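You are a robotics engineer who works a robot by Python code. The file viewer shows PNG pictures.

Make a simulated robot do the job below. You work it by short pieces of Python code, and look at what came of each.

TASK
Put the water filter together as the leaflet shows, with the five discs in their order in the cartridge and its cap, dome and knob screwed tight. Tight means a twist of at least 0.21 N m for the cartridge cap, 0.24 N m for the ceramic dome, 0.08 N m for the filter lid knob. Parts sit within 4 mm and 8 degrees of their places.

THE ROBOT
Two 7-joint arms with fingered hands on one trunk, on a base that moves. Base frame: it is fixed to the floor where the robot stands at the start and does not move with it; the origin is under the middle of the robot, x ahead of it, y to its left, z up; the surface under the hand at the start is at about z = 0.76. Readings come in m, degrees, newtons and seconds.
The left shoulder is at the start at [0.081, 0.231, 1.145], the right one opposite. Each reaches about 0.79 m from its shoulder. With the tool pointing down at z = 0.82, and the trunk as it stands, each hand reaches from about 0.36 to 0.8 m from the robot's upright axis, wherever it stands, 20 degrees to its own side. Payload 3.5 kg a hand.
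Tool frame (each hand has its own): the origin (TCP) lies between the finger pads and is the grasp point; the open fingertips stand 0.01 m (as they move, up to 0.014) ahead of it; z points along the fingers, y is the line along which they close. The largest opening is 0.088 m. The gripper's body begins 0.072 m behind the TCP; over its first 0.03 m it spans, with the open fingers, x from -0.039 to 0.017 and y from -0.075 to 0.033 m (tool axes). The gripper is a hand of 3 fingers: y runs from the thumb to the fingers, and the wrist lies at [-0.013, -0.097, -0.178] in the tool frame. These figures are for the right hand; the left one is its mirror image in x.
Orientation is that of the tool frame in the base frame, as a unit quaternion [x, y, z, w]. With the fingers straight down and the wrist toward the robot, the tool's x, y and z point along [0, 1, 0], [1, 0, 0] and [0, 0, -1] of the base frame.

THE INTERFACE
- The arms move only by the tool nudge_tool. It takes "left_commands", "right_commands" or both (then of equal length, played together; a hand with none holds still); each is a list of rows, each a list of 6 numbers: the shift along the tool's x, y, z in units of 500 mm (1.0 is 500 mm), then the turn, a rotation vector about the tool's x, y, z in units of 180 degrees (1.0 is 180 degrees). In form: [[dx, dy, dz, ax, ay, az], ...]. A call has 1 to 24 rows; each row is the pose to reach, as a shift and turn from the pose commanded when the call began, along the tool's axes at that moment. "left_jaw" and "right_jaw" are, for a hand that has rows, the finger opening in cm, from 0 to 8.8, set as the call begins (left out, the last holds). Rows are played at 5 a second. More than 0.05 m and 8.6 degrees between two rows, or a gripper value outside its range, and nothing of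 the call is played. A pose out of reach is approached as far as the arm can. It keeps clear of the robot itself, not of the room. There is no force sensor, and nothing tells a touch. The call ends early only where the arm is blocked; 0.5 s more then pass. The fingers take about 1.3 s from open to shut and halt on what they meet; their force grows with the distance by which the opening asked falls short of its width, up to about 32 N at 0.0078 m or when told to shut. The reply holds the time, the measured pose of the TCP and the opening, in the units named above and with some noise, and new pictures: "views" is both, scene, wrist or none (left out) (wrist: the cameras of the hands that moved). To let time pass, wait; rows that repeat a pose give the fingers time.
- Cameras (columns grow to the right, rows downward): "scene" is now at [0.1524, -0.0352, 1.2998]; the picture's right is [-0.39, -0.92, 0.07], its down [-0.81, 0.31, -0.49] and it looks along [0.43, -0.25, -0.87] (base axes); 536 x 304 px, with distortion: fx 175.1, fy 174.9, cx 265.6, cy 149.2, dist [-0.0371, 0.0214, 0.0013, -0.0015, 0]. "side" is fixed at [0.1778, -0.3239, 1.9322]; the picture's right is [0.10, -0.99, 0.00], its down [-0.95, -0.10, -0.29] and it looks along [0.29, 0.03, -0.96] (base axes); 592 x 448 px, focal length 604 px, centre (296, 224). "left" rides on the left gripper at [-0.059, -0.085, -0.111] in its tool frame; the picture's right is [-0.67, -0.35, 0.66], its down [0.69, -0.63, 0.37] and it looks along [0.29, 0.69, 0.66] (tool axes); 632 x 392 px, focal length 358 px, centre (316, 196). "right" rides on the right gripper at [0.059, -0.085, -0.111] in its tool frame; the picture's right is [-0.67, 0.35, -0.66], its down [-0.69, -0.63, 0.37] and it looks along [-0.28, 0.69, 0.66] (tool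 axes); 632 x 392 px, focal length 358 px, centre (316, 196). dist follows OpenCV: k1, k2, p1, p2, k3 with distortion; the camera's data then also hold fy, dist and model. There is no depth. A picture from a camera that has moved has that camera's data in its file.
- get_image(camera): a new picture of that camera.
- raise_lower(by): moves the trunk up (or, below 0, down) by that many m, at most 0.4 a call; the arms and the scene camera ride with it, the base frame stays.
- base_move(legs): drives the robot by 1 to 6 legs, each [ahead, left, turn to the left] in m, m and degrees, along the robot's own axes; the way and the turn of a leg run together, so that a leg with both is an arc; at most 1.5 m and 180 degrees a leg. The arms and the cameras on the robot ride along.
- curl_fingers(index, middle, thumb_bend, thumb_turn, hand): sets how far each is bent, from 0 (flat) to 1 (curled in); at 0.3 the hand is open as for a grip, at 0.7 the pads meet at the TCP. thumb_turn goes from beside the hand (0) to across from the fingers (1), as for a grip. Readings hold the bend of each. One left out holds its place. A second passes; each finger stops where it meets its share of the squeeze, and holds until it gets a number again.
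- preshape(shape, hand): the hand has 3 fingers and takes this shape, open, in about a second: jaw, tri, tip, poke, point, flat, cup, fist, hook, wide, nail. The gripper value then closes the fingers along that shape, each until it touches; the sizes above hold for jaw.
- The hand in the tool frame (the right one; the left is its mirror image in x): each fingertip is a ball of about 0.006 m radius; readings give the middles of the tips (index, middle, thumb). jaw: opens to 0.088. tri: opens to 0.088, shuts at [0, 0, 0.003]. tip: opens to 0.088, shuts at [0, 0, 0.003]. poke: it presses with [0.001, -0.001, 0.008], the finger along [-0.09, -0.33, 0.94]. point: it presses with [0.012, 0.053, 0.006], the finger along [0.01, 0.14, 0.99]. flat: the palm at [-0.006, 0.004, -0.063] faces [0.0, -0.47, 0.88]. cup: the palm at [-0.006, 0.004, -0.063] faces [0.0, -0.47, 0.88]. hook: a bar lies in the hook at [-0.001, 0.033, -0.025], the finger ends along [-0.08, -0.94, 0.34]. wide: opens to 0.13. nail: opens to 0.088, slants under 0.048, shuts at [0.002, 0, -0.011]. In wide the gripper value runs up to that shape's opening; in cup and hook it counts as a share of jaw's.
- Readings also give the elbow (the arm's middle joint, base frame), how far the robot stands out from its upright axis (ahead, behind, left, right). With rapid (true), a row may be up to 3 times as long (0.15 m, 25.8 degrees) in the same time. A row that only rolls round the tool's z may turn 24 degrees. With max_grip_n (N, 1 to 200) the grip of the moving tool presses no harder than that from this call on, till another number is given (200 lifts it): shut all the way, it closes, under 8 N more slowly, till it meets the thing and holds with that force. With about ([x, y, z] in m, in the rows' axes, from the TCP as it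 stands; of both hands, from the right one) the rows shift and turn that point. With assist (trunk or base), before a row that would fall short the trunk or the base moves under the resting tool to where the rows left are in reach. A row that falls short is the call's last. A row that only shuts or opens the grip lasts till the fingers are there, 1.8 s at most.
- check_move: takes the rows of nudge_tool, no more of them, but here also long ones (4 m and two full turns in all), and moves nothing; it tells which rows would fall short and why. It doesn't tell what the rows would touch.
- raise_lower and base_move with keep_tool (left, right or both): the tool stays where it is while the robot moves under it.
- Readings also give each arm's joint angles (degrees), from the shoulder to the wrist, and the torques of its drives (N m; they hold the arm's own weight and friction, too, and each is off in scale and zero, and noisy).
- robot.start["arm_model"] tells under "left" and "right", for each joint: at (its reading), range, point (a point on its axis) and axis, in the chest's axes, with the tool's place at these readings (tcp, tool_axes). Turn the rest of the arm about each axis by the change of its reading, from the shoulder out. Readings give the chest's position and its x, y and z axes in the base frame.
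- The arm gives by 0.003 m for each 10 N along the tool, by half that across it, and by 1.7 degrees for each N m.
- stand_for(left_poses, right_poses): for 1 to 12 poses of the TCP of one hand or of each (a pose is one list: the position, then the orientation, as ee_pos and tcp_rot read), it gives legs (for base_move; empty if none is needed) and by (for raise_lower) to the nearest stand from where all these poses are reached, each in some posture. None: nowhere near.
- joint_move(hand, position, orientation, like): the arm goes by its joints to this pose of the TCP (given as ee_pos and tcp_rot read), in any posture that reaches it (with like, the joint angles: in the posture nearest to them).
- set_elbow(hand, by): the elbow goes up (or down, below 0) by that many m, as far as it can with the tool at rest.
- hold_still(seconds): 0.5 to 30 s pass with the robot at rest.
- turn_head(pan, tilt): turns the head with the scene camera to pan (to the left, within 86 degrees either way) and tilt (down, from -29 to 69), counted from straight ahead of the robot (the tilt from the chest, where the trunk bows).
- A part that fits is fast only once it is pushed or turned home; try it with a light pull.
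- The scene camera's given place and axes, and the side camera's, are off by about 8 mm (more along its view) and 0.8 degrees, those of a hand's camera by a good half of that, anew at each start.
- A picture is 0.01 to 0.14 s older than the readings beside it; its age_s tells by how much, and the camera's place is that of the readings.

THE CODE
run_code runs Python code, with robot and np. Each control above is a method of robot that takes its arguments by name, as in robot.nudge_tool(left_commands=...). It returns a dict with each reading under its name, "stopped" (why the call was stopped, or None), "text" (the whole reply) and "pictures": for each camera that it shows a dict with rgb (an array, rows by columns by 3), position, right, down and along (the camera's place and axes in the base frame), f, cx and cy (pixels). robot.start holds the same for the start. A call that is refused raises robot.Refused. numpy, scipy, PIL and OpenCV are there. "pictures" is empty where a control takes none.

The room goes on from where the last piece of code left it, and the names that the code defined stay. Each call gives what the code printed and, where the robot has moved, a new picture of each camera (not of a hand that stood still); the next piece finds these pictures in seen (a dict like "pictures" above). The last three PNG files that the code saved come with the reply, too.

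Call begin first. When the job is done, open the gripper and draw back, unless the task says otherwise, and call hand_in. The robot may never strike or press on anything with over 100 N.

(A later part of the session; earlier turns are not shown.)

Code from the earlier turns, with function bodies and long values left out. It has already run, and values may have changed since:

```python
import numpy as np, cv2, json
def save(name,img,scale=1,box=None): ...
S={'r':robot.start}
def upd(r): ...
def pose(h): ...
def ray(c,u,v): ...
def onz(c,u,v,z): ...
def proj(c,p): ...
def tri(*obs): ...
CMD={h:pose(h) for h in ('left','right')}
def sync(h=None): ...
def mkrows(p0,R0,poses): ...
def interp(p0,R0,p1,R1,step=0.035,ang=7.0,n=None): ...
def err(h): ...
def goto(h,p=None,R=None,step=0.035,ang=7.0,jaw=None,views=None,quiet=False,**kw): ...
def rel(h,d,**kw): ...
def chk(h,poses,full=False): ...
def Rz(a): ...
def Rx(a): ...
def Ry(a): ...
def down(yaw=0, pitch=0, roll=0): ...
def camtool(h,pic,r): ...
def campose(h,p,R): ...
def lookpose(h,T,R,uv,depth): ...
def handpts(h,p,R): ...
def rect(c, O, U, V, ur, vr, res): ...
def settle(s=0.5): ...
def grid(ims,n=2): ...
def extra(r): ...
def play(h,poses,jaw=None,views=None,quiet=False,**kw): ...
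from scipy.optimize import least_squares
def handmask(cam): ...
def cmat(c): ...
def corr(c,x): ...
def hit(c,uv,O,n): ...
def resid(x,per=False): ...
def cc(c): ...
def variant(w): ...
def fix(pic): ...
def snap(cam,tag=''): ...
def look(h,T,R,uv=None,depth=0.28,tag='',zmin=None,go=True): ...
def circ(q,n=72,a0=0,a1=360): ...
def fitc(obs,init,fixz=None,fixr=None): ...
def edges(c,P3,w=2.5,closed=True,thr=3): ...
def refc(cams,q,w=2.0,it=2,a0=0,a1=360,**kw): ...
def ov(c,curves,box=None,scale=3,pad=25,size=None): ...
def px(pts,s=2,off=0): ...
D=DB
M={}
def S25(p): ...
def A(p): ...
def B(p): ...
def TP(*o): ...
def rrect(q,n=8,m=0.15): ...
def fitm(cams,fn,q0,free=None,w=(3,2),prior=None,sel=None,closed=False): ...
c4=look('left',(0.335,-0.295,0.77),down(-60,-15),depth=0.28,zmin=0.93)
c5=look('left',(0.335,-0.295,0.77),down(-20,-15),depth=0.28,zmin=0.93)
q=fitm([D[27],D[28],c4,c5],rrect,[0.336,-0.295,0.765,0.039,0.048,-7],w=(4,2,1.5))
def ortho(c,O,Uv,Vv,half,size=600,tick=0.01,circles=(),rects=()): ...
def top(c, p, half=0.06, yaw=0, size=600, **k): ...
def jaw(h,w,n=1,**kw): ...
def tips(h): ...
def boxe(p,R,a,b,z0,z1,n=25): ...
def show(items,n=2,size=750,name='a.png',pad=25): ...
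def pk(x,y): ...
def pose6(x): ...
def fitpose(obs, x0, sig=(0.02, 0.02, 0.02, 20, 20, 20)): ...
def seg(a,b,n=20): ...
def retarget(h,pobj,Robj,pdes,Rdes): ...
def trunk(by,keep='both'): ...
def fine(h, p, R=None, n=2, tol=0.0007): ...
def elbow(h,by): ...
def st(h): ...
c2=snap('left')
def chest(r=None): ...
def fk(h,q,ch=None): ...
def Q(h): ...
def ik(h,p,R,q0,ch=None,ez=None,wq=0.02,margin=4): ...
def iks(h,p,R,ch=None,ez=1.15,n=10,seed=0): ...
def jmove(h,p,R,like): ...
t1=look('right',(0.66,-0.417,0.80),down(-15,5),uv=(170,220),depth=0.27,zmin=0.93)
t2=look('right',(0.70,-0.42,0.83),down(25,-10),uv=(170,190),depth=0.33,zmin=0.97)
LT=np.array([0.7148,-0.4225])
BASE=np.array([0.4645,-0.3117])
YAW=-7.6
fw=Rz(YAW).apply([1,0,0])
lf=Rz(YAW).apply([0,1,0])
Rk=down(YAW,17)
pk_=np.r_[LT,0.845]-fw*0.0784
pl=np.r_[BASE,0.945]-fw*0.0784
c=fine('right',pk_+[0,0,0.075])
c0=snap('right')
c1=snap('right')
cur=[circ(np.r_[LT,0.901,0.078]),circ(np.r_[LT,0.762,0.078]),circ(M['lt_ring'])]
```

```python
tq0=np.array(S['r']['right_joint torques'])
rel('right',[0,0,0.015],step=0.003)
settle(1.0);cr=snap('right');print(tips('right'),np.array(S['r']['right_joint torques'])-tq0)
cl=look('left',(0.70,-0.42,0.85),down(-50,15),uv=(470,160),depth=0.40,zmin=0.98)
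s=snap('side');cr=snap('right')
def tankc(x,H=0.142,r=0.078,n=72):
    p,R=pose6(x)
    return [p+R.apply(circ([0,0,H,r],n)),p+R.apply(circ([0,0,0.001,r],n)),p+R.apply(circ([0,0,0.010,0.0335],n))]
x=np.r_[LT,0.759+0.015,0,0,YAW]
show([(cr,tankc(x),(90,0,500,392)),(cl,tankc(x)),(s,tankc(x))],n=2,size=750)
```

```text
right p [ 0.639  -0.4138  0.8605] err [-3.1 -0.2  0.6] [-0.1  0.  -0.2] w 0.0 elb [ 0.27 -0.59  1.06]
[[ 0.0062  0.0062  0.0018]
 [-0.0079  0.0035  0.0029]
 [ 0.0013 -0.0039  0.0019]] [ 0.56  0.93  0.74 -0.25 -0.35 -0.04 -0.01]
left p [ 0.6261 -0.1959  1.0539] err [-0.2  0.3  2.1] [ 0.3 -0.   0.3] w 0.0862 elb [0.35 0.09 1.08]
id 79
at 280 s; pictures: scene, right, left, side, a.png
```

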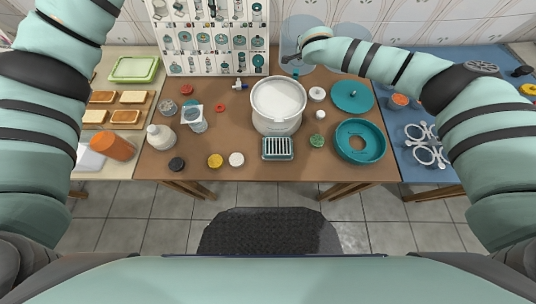

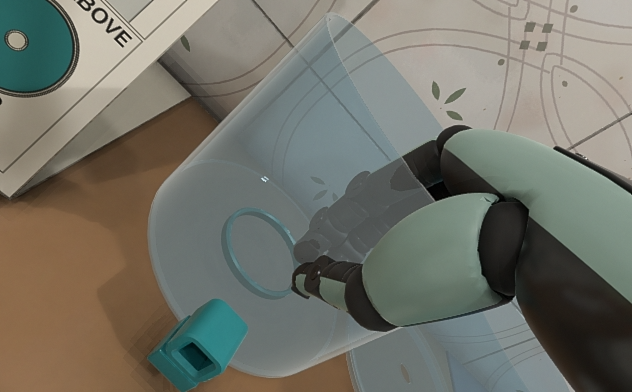

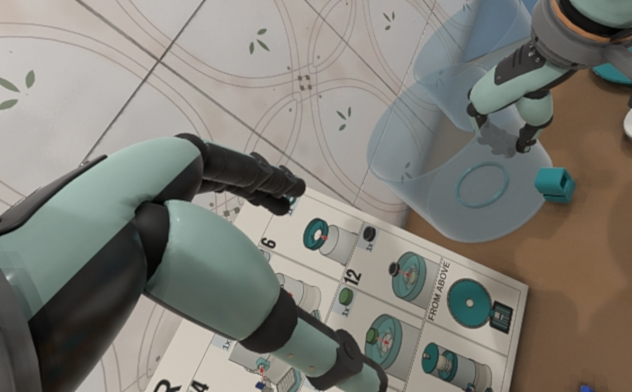

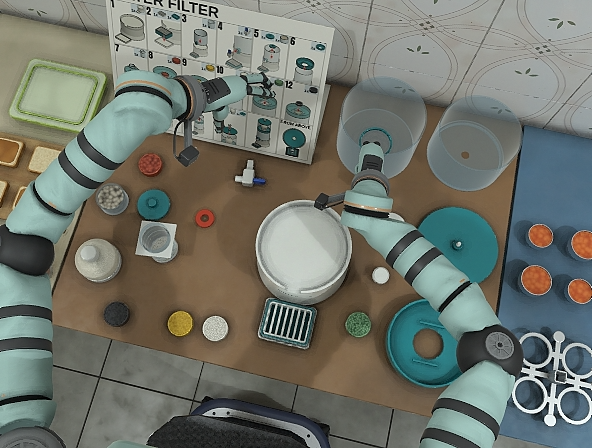

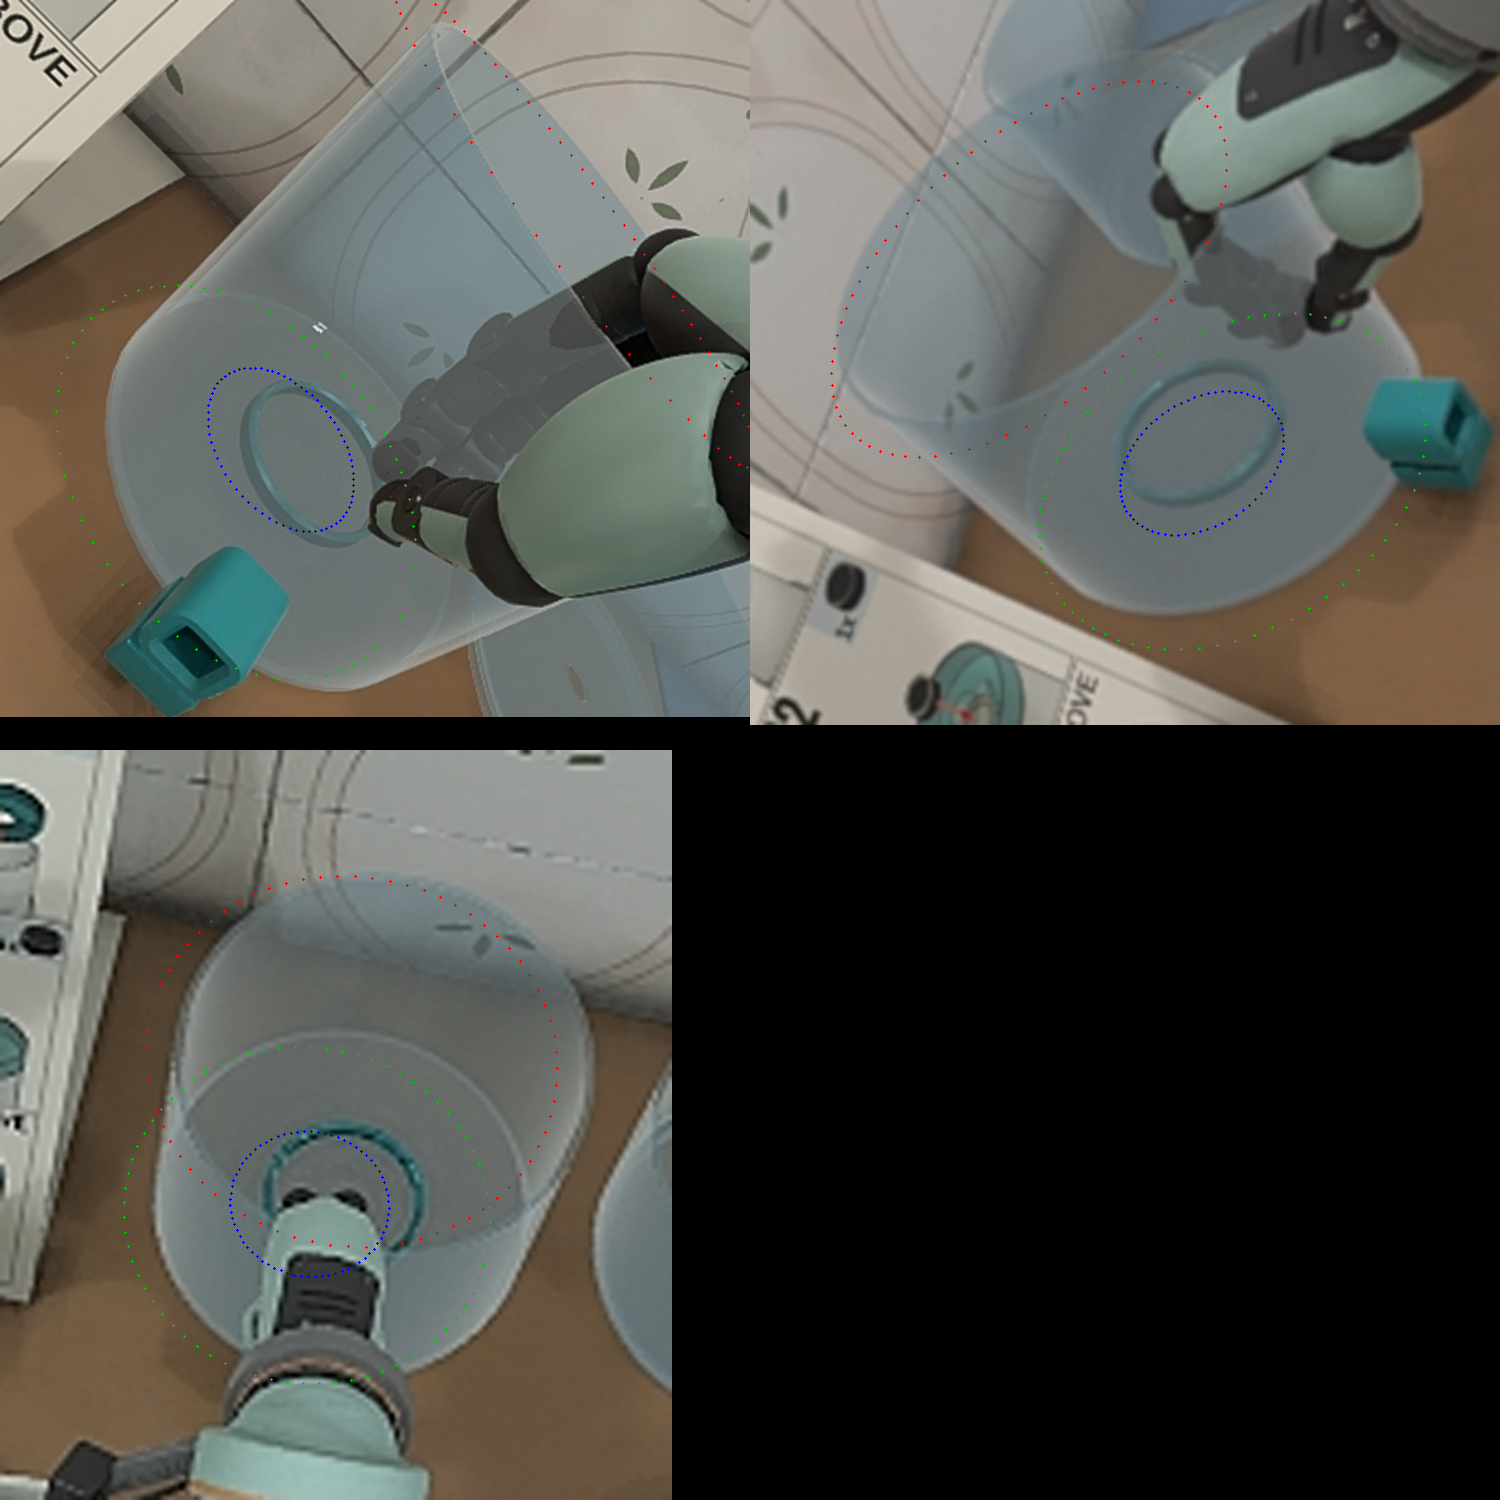

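```python
def tealmask(c):
    hsv=cv2.cvtColor(c['rgb'],cv2.COLOR_RGB2HSV).astype(int)
    return ((hsv[...,0]>78)&(hsv[...,0]<100)&(hsv[...,1]>110)&(hsv[...,2]>20)).astype(np.uint8)
BOSS=np.array([[x_,y_,z_] for x_ in(-0.0985,-0.077) for y_ in(-0.0115,0.0115) for z_ in (0,0.0325)]+[[x_,y_,0.035] for x_ in(-0.0975,-0.077) for y_ in(-0.009,0.009)])
def bossblob(c,x):
    p,R=pose6(x);uv=proj(c,p+R.apply(BOSS)).mean(0)
    n,lab,stt,cen=cv2.connectedComponentsWithStats(cv2.morphologyEx(tealmask(c),cv2.MORPH_OPEN,np.ones((3,3))))
    ok=[i for i in range(1,n) if stt[i,4]>60]
    if not ok: return None
    i=min(ok,key=lambda i:np.linalg.norm(cen[i]-uv))
    if np.linalg.norm(cen[i]-uv)>30: return None
    h=cv2.convexHull(np.argwhere(lab==i)[:,::-1].astype(np.float32));m=cv2.moments(h);return np.array([m['m10'],m['m01']])/m['m00']
def bosspred(c,x):
    p,R=pose6(x);h=cv2.convexHull(proj(c,p+R.apply(BOSS)).astype(np.float32));m=cv2.moments(h);return np.array([m['m10'],m['m01']])/m['m00']
x0=np.r_[LT,0.759,0,0,YAW]
for c in (t1,t2,D[23],D[27]): print(bossblob(c,x0),bosspred(c,x0))
TOPc=circ([0,0,0.142,0.078],360);BOTc=circ([0,0,0.001,0.078],360);RINGc=circ([0,0,0.010,0.032],360)
x,e=fitpose([(TOPc,[(470,140),(560,290),(520,90),(600,190),(837,340),(880,213),(1000,405),(1140,318),(420,873),(594,1060),(186,1010),(440,1243)]),
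 (BOTc,[(106,430),(125,530),(330,690),(260,668),(1170,613),(1290,577),(1420,380),(160,1250),(450,1352)]),
 (RINGc,[(251,440),(290,383),(330,537),(1118,450),(1175,500),(1225,365),(1280,415),(345,1128),(420,1195),(268,1195)])],np.r_[0.715,-0.436,0.775,0,0,-17],sig=(.03,.03,.03,20,20,0.1))
print(x,e)
def yawfit(x,cams):
    o=[(c,bossblob(c,x)) for c in cams];o=[k for k in o if k[1] is not None]
    p,R=pose6(x)
    def xx(a):
        R2=R*Rz(a);e=R2.as_euler('xyz',degrees=True);return np.r_[p,e]
    s=least_squares(lambda a:np.concatenate([bosspred(c,xx(a[0]))-b for c,b in o]),[0.],diff_step=1e-2,x_scale=1,jac=lambda a:((np.concatenate([bosspred(c,xx(a[0]+.2))-b for c,b in o])-np.concatenate([bosspred(c,xx(a[0]-.2))-b for c,b in o]))/.4)[:,None])
    return xx(s.x[0]),s.fun.round(1)
x,e=yawfit(x,[cr,cl]);print(x,e)
def tankb(x):
    p,R=pose6(x);return tankc(x)+[p+R.apply(BOSS)]
settle(3);cr2=snap('right');print(tips('right'))
show([(cr2,tankb(x),(90,0,500,392)),(cl,tankb(x))],n=2,size=750)
```

```text
[132.5613 263.6301] [132.2295 266.4164]
[ 71.4239 234.6139] [ 71.0997 237.6627]
[ 91.1425 216.8803] [ 91.5303 219.201 ]
[347.7655 125.7112] [346.6074 126.3279]
[  0.7195  -0.438    0.7735   0.0294  -1.8755 -17.0002] [ 0.6 -1.6  0.1  2.4  0.  -2.2  0.8 -0.5 -1.3  0.  -0.8  1.1 -0.  -1.2 -1.2  1.9  0.5  1.  -2.5 -1.5 -0.2  1.2 -2.7  1.5  0.1  0.1 -0.9 -2.6  0.   0.3 -0.5]
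[  0.7195  -0.438    0.7735   0.0032  -1.8757 -16.1996] [ 1.3 -0.4 -2.9  0.5]
[[ 0.0052  0.0063  0.0037]
 [-0.0079  0.0035  0.0029]
 [-0.0014 -0.0042  0.0005]]
at 283 s; pictures: scene, side, a.png
```

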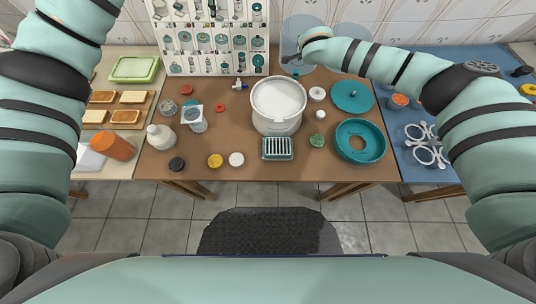

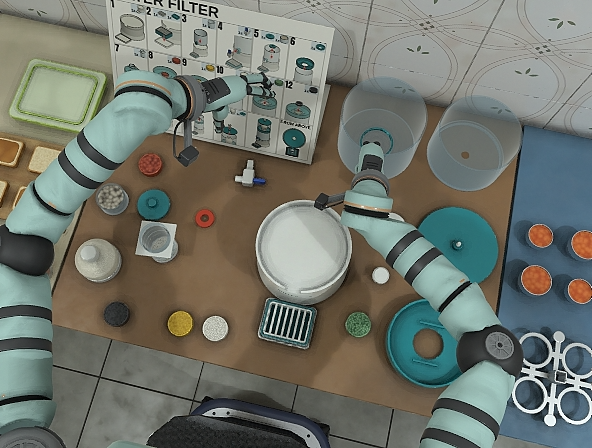

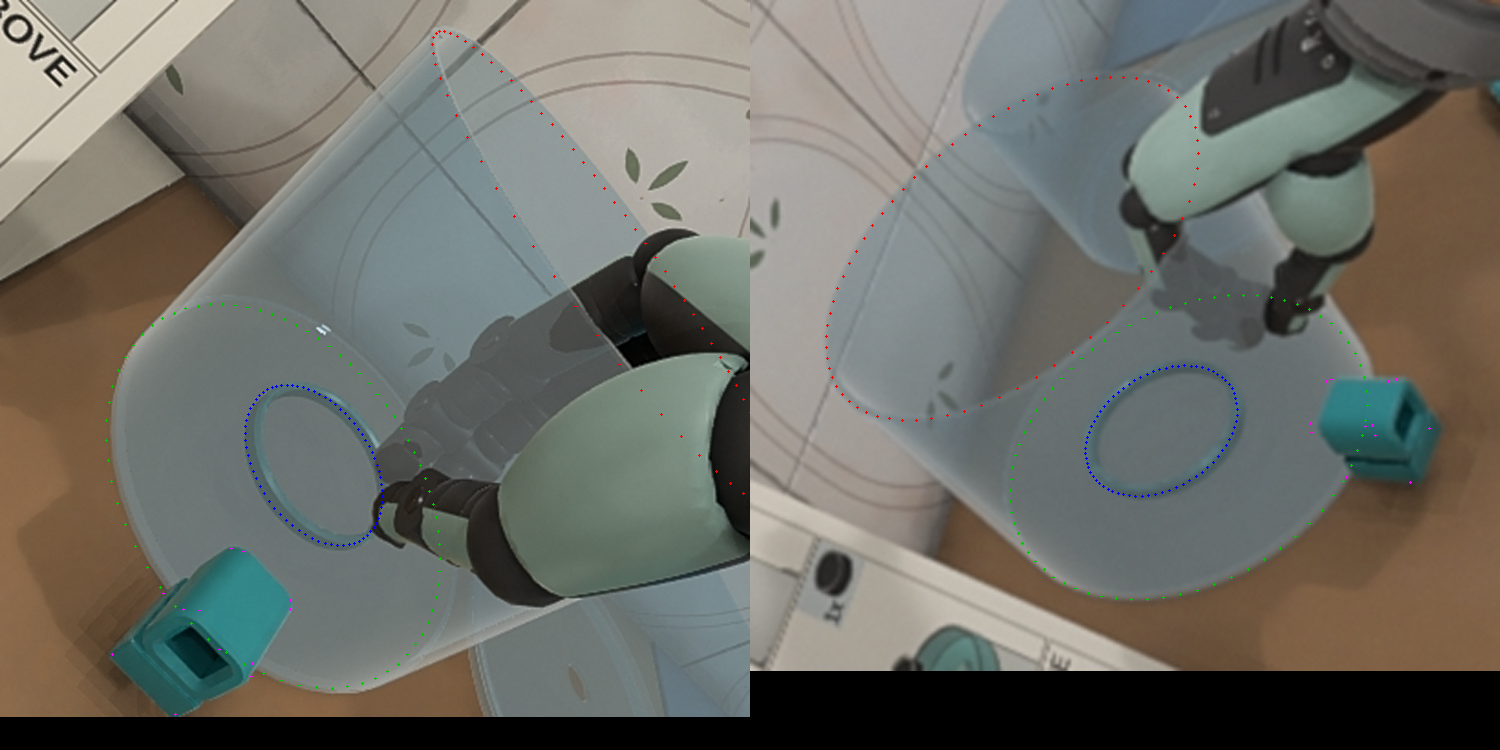

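```python
def inhand(h,p,R):
    pc,Rc=CMD[h];return Rc.inv().apply(p-pc),Rc.inv()*R
def handfor(G,p,R):
    Rc=R*G[1].inv();return np.array(p)-Rc.apply(G[0]),Rc
def objnow(h,G):
    pc,Rc=CMD[h];return pc+Rc.apply(G[0]),Rc*G[1]
def x6(p,R): return np.r_[p,R.as_euler('xyz',degrees=True)]
Gt=inhand('right',*pose6(x))
pL=lookpose('left',(0.44,-0.31,0.88),down(-70,15),(480,170),0.33);print(pL)
goto('left',[0.50,-0.10,1.06],down(-60,15));goto('left',pL,down(-70,15))
rel('right',[-0.01,0,0.13],step=0.015)
P1,R1=handfor(Gt,np.r_[BASE,0.90],Rz(YAW));print(P1)
goto('right',P1,R1,step=0.018,ang=2)
settle();cr=snap('right');cl=snap('left');s=snap('side');print(tips('right'))
x=x6(*objnow('right',Gt))
brim=[circ(np.r_[BASE,0.868,0.088])]
show([(cr,tankb(x)+brim,(90,0,500,392)),(cl,tankb(x)+brim),(s,tankb(x)+brim)],n=2,size=750)
```

```text
[ 0.4643 -0.1362  1.0429]
left p [ 0.4989 -0.1017  1.0578] err [-1.1 -1.7 -2.2] [ 0.3 -0.1  0.2] w 0.0862 elb [0.27 0.22 1.08]
left p [ 0.4635 -0.1385  1.0434] err [-0.8 -2.3  0.5] [ 0.2 -0.  -0. ] w 0.0862 elb [0.28 0.21 1.06]
right p [ 0.6278 -0.4132  0.9921] err [-4.3  0.4  2.2] [-0.   0.1 -0.3] w 0.0003 elb [ 0.27 -0.61  1.12]
[ 0.3872 -0.2996  0.9891]
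right p [ 0.3848 -0.2981  0.9884] err [-2.4  1.5 -0.7] [ 0.  -0.1 -0.3] w 0.0003 elb [ 0.28 -0.6   1.15]
[[ 0.0056  0.0061  0.0027]
 [-0.0079  0.0035  0.0029]
 [-0.0022 -0.0042  0.0012]]
at 292 s; pictures: scene, right, left, side, a.png
```

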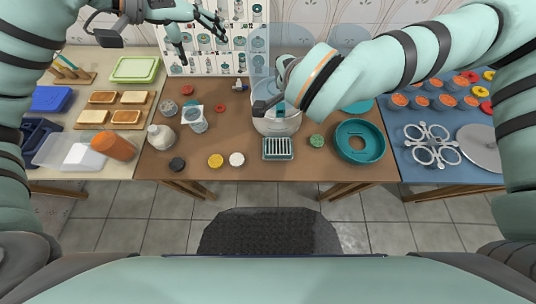

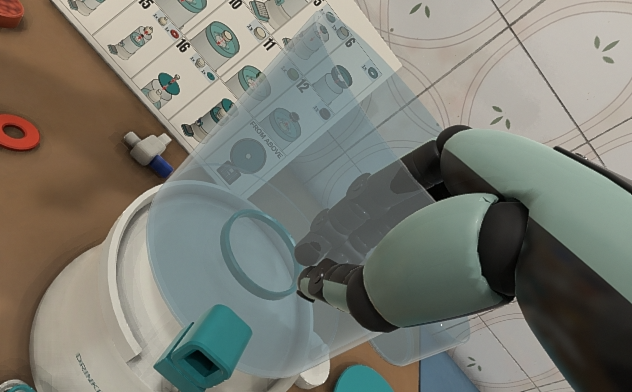

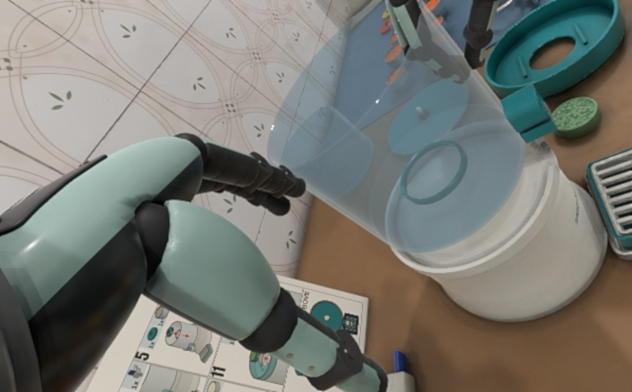

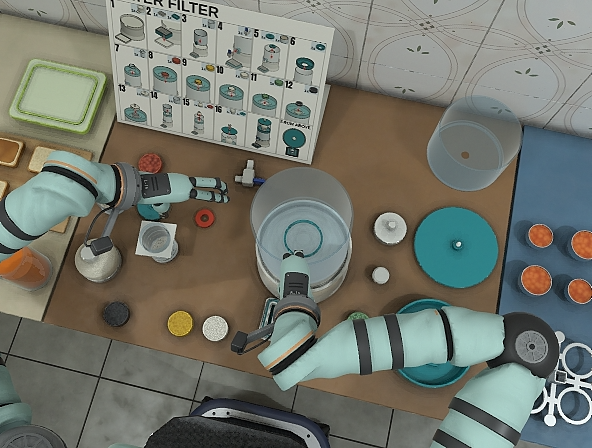

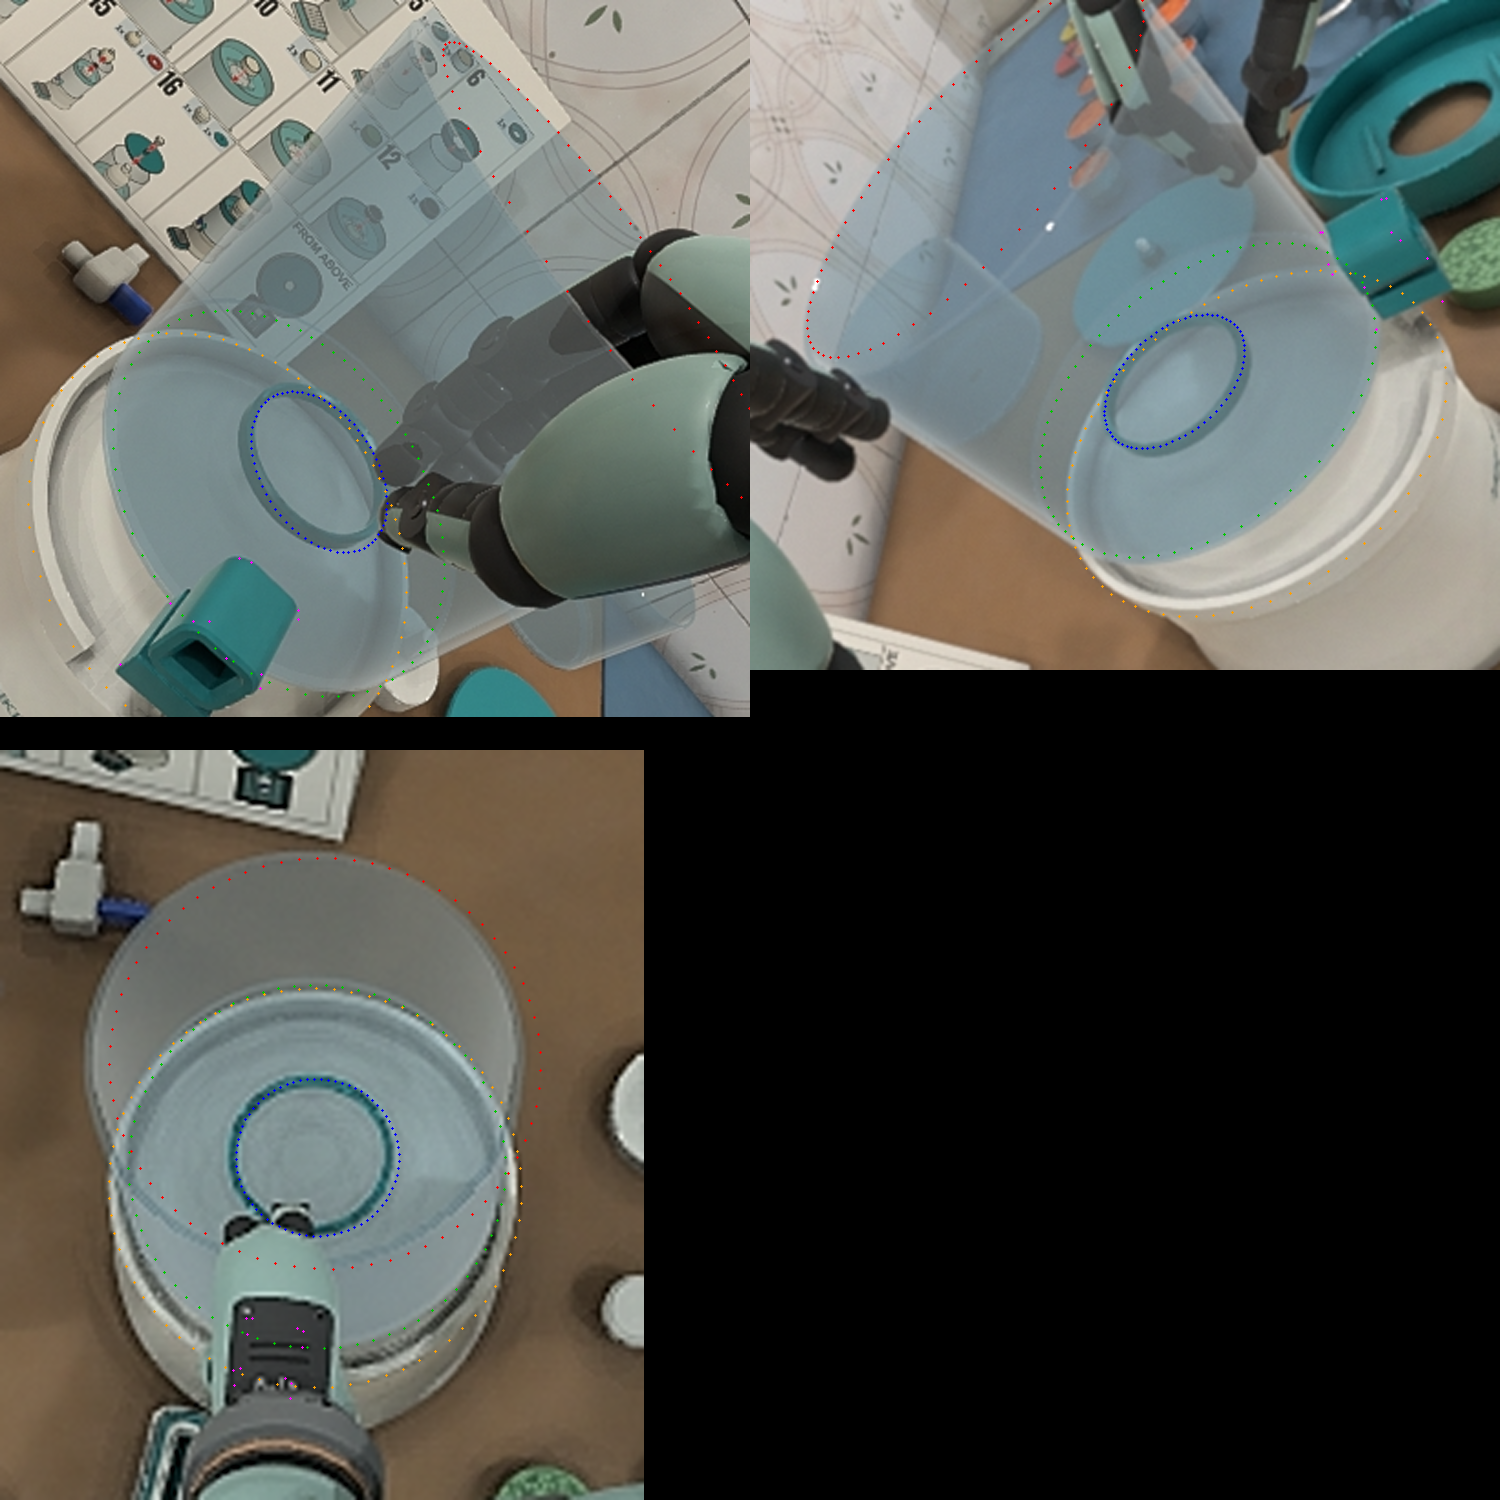

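```python
x,e=fitpose([(TOPc,[(412,25),(470,180),(560,290),(520,90),(600,190),(810,330),(830,372),(900,355),(1000,283),(880,160),(980,40),(305,852),(88,1050),(522,1050),(300,1258)]),
 (BOTc,[(102,430),(125,545),(250,672),(350,692),(1140,563),(1260,510),(1372,360),(1035,470)]),
 (RINGc,[(250,440),(290,388),(330,540),(1108,415),(1145,448),(1243,360),(1205,318),(232,1155),(310,1078),(390,1155)])],x,sig=(.03,.03,.03,20,20,0.1))
print(x,e)
x,e=yawfit(x,[cl]);print(x,e)
def dpts(*ds):
    o={}
    for d in ds:
        c,u,v=pk(*d);o.setdefault(c['id'],(c,[]))[1].append((u,v))
    return [(c,np.array(p)) for c,p in o.values()]
q,e=fitc(dpts((31,500),(60,390),(70,640),(130,337),(1190,609),(1300,580),(1400,510),(1453,400),(1100,578),(108,1190),(518,1190),(420,1352)),np.r_[BASE,0.868,0.088]);print(q,e)
print(refc([D[27],D[28],c2,c4,c5,cl,cr],q,w=2))
print(tri(pk(80,663),pk(1427,345)))
brim=[circ(q)]
show([(cr,tankb(x)+brim,(90,0,500,392)),(cl,tankb(x)+brim)],n=2,size=750)
```

```text
[ 0.4638 -0.3096  0.9014 -2.6293 -0.7037 -7.6002] [-0.5 -3.3  1.4 -0.1  4.9  2.6  0.5  1.  -0.5  0.2 -3.1 -1.5  0.5 -1.3  2.8 -0.7 -2.2 -0.6 -0.6 -0.3  5.6  2.7 -1.7  0.9 -1.6  1.   0.5  0.1 -0.1  0.6 -0.3
 -1.  -0.3]
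Traceback (most recent call last):
  File "code50", line 6, in <module>
    x,e=yawfit(x,[cl]);print(x,e)
        ~~~~~~^^^^^^^^
  File "code48", line 28, in yawfit
    s=least_squares(lambda a:np.concatenate([bosspred(c,xx(a[0]))-b for c,b in o]),[0.],diff_step=1e-2,x_scale=1,jac=lambda a:((np.concatenate([bosspred(c,xx(a[0]+.2))-b for c,b in o])-np.concatenate([bosspred(c,xx(a[0]-.2))-b for c,b in o]))/.4)[:,None])
  File "code48", line 28, in <lambda>
    s=least_squares(lambda a:np.concatenate([bosspred(c,xx(a[0]))-b for c,b in o]),[0.],diff_step=1e-2,x_scale=1,jac=lambda a:((np.concatenate([bosspred(c,xx(a[0]+.2))-b for c,b in o])-np.concatenate([bosspred(c,xx(a[0]-.2))-b for c,b in o]))/.4)[:,None])
                             ~~~~~~~~~~~~~~^^^^^^^^^^^^^^^^^^^^^^^^^^^^^^^^^^^^^^^
ValueError: need at least one array to concatenate
at 292 s; pictures: none, as the robot has not moved
```

```python
x,e=fitpose([(TOPc,[(412,25),(470,180),(560,290),(520,90),(810,330),(830,372),(900,355),(1000,283),(880,160),(980,40),(305,852),(88,1050),(522,1050),(300,1258)]),
 (BOTc,[(102,430),(125,545),(250,672),(350,692),(1140,563),(1372,360),(1035,470)]),
 (RINGc,[(250,440),(290,388),(330,540),(1108,415),(1145,448),(1243,360),(1205,318),(232,1155),(310,1078),(390,1155)]),
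 ([[-0.0985,0.0115,0]],[(116,670),(1450,290)])],x,sig=(.03,.03,.03,20,20,10))
print(x,e)
def dpts(*ds):
    o={}
    for d in ds:
        c,u,v=pk(*d);o.setdefault(c['id'],(c,[]))[1].append((u,v))
    return [(c,np.array(p)) for c,p in o.values()]
q,e=fitc(dpts((31,500),(60,390),(70,640),(130,337),(1190,609),(1300,580),(1400,510),(1453,400),(1100,578),(108,1190),(518,1190),(420,1352)),np.r_[BASE,0.868,0.088]);print(q,e)
print(refc([D[27],D[28],c2,c4,c5,cl,cr],q,w=2))
print(tri(pk(80,663),pk(1427,345)))
brim=[circ(q)]
show([(cr,tankb(x)+brim,(90,0,500,392)),(cl,tankb(x)+brim)],n=2,size=750)
```

```text
[ 0.4634 -0.3094  0.9017 -2.6189 -0.6421 -6.1826] [ 0.1 -3.7  0.9  0.4  2.7  0.2  0.7 -0.7  0.3 -2.9 -1.6  0.7 -1.4  3.  -0.2 -1.7 -0.2 -0.4 -0.3  3.1 -1.8  1.2 -1.5  1.   0.4 -0.1  0.1  0.8 -0.1 -1.2 -0.4
  0.4  0.2 -1.2  3.4]
[ 0.4614 -0.3107  0.8726  0.0873] 1.2144934189891263
(array([ 0.4624, -0.3114,  0.8718,  0.0871]), 0.82, [32, 38, 20, 18, 33, 18])
(array([ 0.3765, -0.2851,  0.8822]), [0.0044, 0.0044])
at 292 s; pictures: a.png
```

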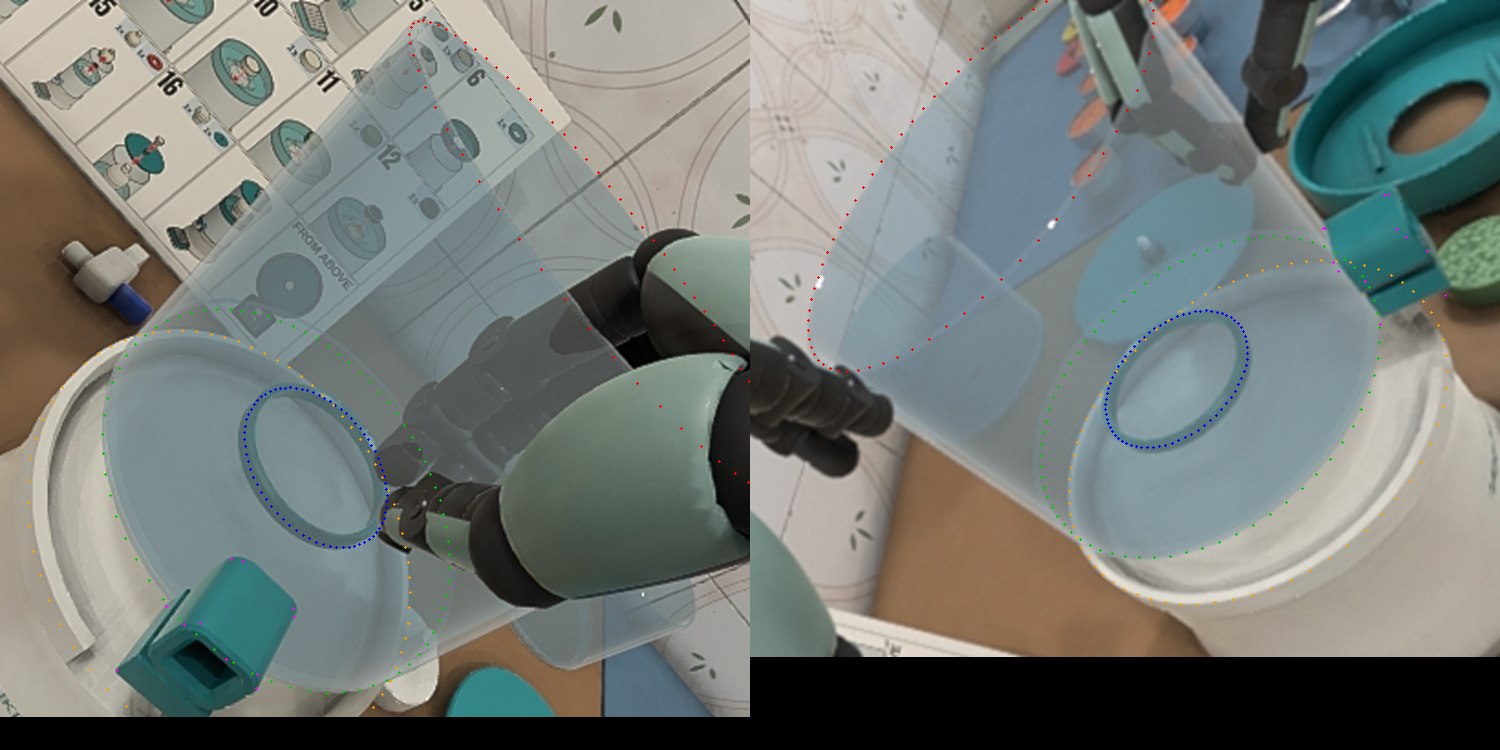

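```python
BASE=np.array([0.4624,-0.3112])
Gt=inhand('right',*pose6(x))
P1,R1=handfor(Gt,np.r_[BASE,0.879],Rz(YAW));goto('right',P1,R1,step=0.005,ang=1)
settle();cr=snap('right');cl=snap('left');s=snap('side');print(tips('right'),S['r']['right_joint torques'])
x=x6(*objnow('right',Gt))
show([(cr,tankb(x)+brim,(60,0,470,392)),(cl,tankb(x)+brim)],n=2,size=750)
```

```text
right p [ 0.3837 -0.3041  0.9678] err [-3.2 -0.4  0.5] [-0.2  0.1  0.2] w 0.0003 elb [ 0.27 -0.61  1.13]
[[ 0.0077  0.006   0.0028]
 [-0.0076  0.0052  0.0029]
 [-0.0022 -0.0042  0.0012]] [12.76, 3.03, 6.16, -0.3, -0.98, -0.63, 0.13]
at 294 s; pictures: scene, right, side, a.png
```

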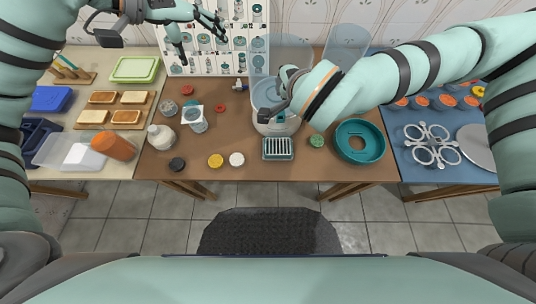

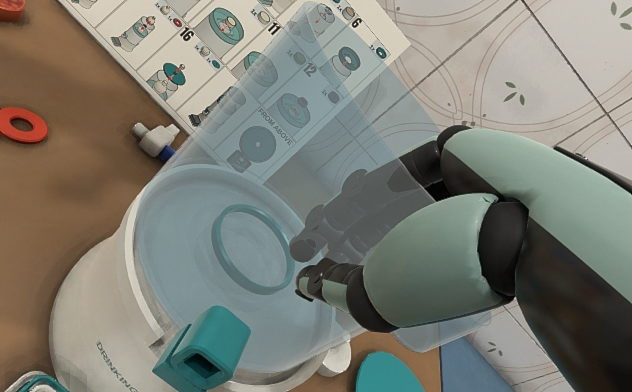

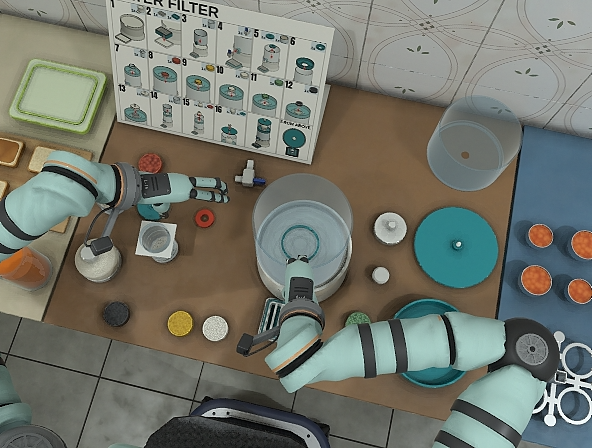

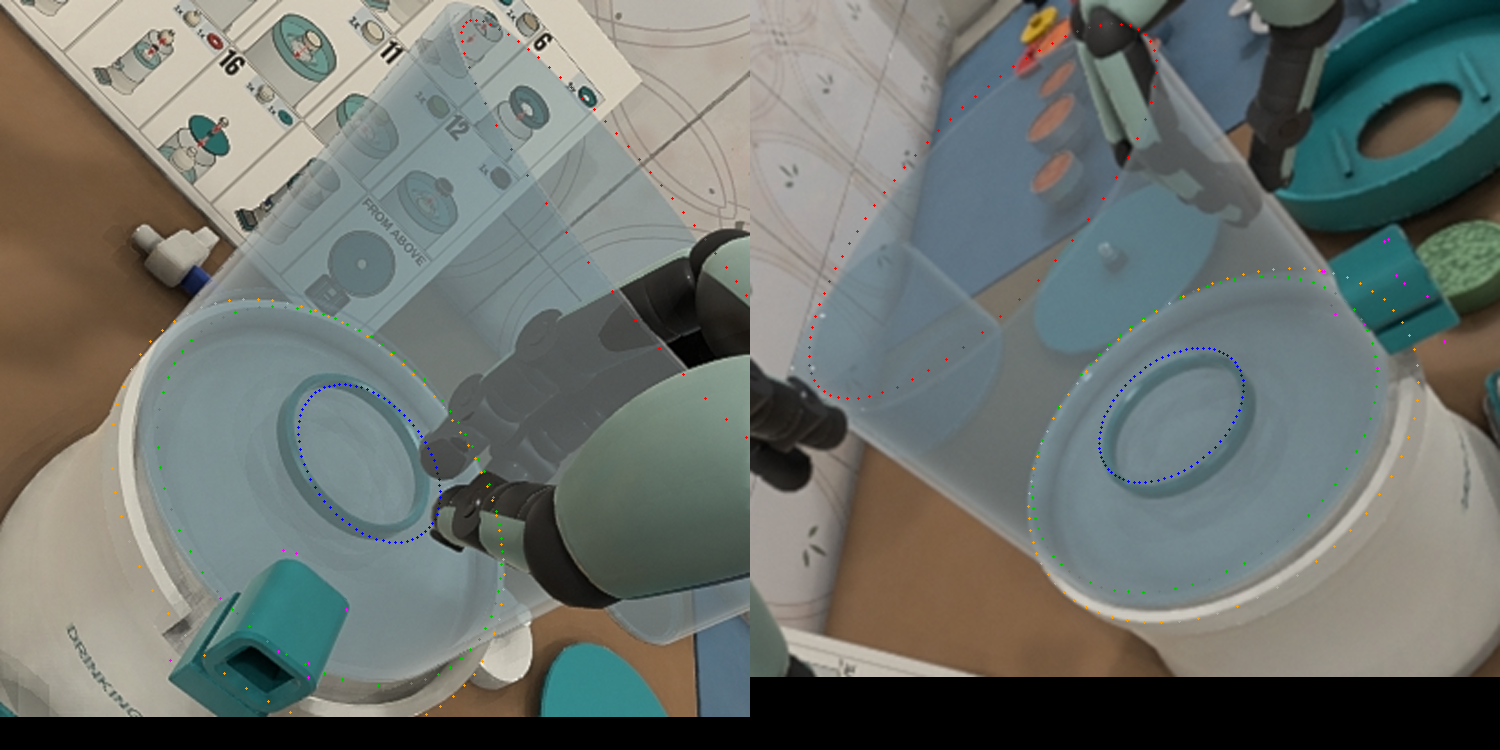

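```python
x,e=fitpose([(TOPc,[(445,8),(505,170),(600,290),(560,90),(795,370),(830,412),(920,385),(1020,308),(880,190),(980,85)]),
 (BOTc,[(139,420),(165,530),(200,588),(370,680),(450,660),(1150,609),(1280,552),(1388,400)]),
 (RINGc,[(290,430),(330,380),(375,532),(428,480),(1108,455),(1148,488),(1250,395),(1212,355)]),
 ([[-0.0985,0.0115,0]],[(168,680),(1460,322)])],x,sig=(.03,.03,.03,20,20,10))
print(x,e)
Gt=inhand('right',*pose6(x))
P1,R1=handfor(Gt,np.r_[BASE,0.877],Rz(YAW));goto('right',P1,R1,step=0.003,ang=0.7)
settle();cr=snap('right');cl=snap('left');s=snap('side');print(tips('right'),S['r']['right_joint torques'])
x=x6(*objnow('right',Gt))
show([(cr,tankb(x)+brim,(60,0,470,392)),(cl,tankb(x)+brim)],n=2,size=750)
```

```text
[ 0.4603 -0.3063  0.8794 -0.3215 -0.3559 -3.1808] [ 0.8 -3.  -0.3  6.5 -6.9 -4.9  0.5  2.1 -2.9 -3.3 -0.5  1.1  0.4  1.7 -1.3 -3.9  1.3 -0.5  0.7 -0.9  0.6 -0.   0.3 -1.3 -1.2 -0.   1.2 -0.5 -3.   3.7]
right p [ 0.3859 -0.3041  0.9652] err [-4.  -0.7 -0.1] [ 0.3 -0.2 -0. ] w 0.0003 elb [ 0.28 -0.6   1.14]
[[ 0.007   0.0072  0.0033]
 [-0.0084  0.0035  0.0035]
 [ 0.0001 -0.0044  0.0029]] [12.58, 3.28, 5.95, -0.41, -0.97, -0.7, 0.08]
at 296 s; pictures: scene, right, side, a.png
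```

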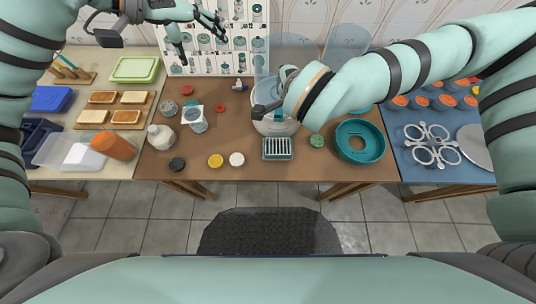

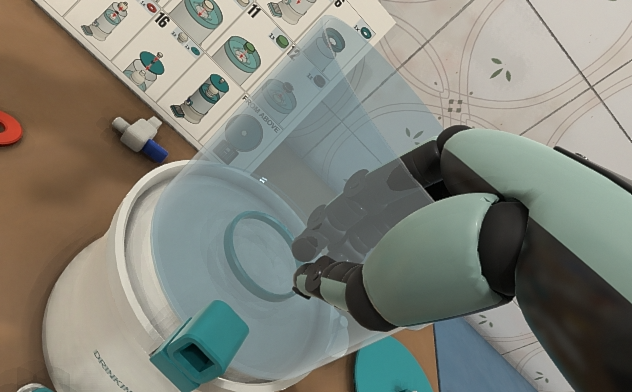

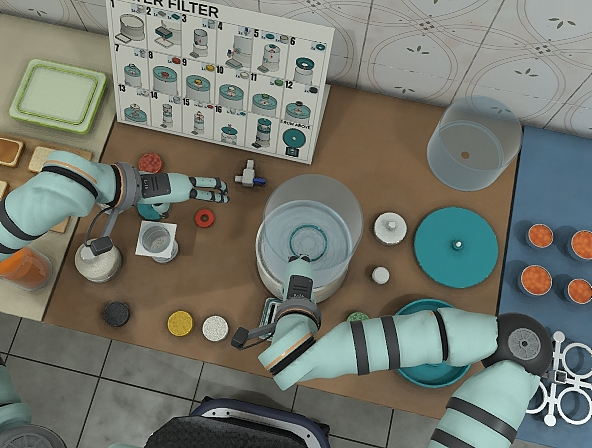

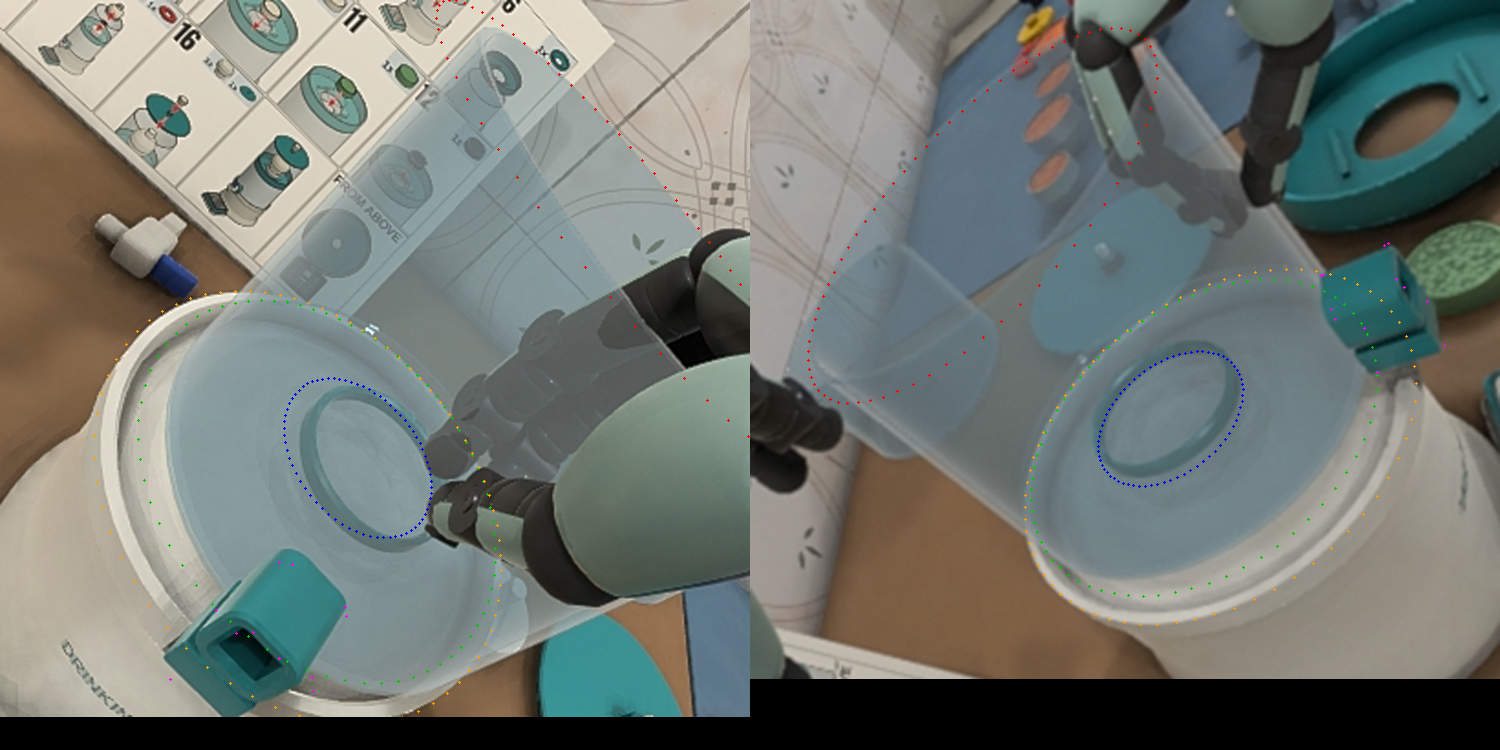

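```python
x,e=fitpose([(TOPc,[(487,28),(535,180),(610,290),(570,90),(818,352),(845,382),(920,362),(1020,280),(880,190),(980,85)]),
 (BOTc,[(165,420),(185,520),(220,590),(400,696),(470,680),(1150,579),(1260,522),(1360,400)]),
 (RINGc,[(310,440),(345,393),(400,545),(1100,440),(1140,470),(1233,380),(1200,346)]),
 ([[-0.0985,0.0115,0]],[(164,655),(1440,352)])],x+[0.003,-0.008,0,0,0,-6],sig=(.03,.03,.03,20,20,10))
print(x,e)
Gt=inhand('right',*pose6(x))
pT,RT_=pose6(x)
RL=down(-97.6,0);pLg=pT+RT_.apply(Rz(-x[5]+YAW).apply([0,0.077,0.142-0.02]));print(pLg)
chk('left',[(pLg+[0,0,0.06],RL),(pLg,RL),(pLg-[0,0,0.03],RL)])
o=ik('left',pLg,RL,Q('left'),ez=1.15);print(o)
```

```text
[  0.4625  -0.3203   0.877    0.1399   0.2052 -15.5554] [-0.2  0.7 -1.5  1.4  2.9  0.9 -1.  -0.  -0.5 -0.3 -1.   2.8  1.5 -0.4 -5.2 -1.6  3.5  0.5  0.4 -1.2  0.8  0.3 -1.6  0.   2.   0.8  0.1 -2.3  2.9]
[ 0.473  -0.2444  0.9992]
every row is in reach
left fingertips at the last pose, as now bent (base frame): [[0.46, -0.292, 0.967], [0.474, -0.295, 0.966], [0.48, -0.194, 0.969]]
(array([ 89.3427,  47.6452, -59.6484,  87.7986, 132.1691, -81.6033, -10.8708]), np.float64(0.011671589719482556), array([0.3549, 0.0938, 1.127 ]))
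at 296 s; pictures: scene, side
```

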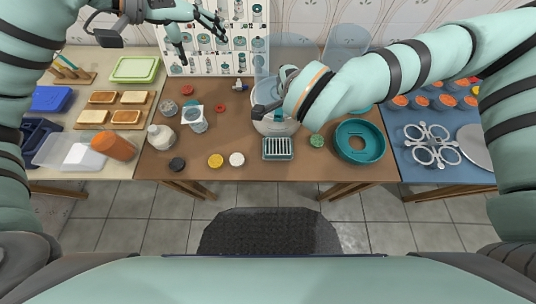

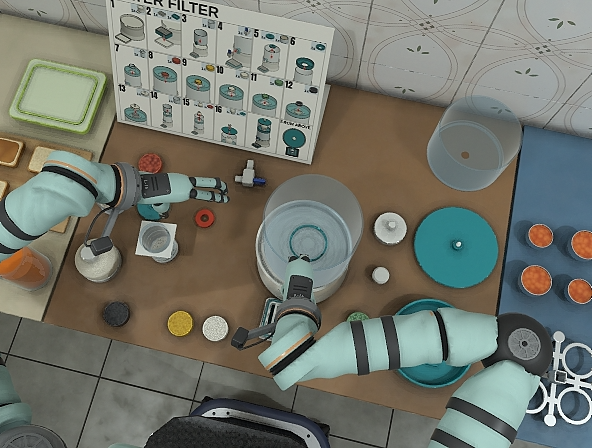

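```python
pLg=np.r_[BASE,0.877+0.142-0.018]+lf*0.0775
goto('left',pLg+[0,0.01,0.07],RL,jaw=5,step=0.025)
P1,R1=handfor(Gt,np.r_[BASE,0.878],Rz(YAW))
R1=Rz(-2)*R1
goto('right',P1,R1,step=0.003,ang=1)
goto('left',pLg+[0,0,0.04],RL,step=0.015)
goto('left',pLg,RL,step=0.01)
fine('left',pLg)
jaw('left',2,n=2);jaw('left',0.5,n=2,max_grip_n=8)
settle();cr=snap('right');cl=snap('left');s=snap('side');print(tips('right'),tips('left'))
x=np.r_[BASE,0.878,0,0,YAW]
show([(cr,tankb(x)+brim,(60,0,470,392)),(cl,tankb(x)+brim,(180,0,600,392))],n=2,size=750)
```

```text
left p [ 0.4744 -0.2241  1.0713] err [1.8 0.3 0.3] [ 0.1 -0.   0. ] w 0.0493 elb [0.36 0.09 1.12]
right p [ 0.3839 -0.3037  0.9667] err [-4.   0.6  0.7] [-0.1 -0.3 -0.4] w 0.0003 elb [ 0.27 -0.61  1.13]
left p [ 0.4728 -0.2354  1.0407] err [ 0.2 -1.  -0.3] [ 0.1 -0.   0. ] w 0.0493 elb [0.35 0.08 1.1 ]
left p [ 0.4728 -0.2345  1.0003] err [ 0.2 -0.1 -0.7] [ 0.1 -0.   0.1] w 0.0493 elb [0.35 0.08 1.08]
fine left [ 0.4738 -0.2342  1.0007] [ 1.2  0.2 -0.3]
[[ 0.007   0.0072  0.0033]
 [-0.0084  0.0035  0.0035]
 [ 0.0003 -0.0043  0.0011]] [[-0.0067  0.0068  0.0027]
 [ 0.0076  0.0078  0.0017]
 [-0.0008 -0.0046  0.0009]]
at 307 s; pictures: scene, right, left, side, a.png
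```

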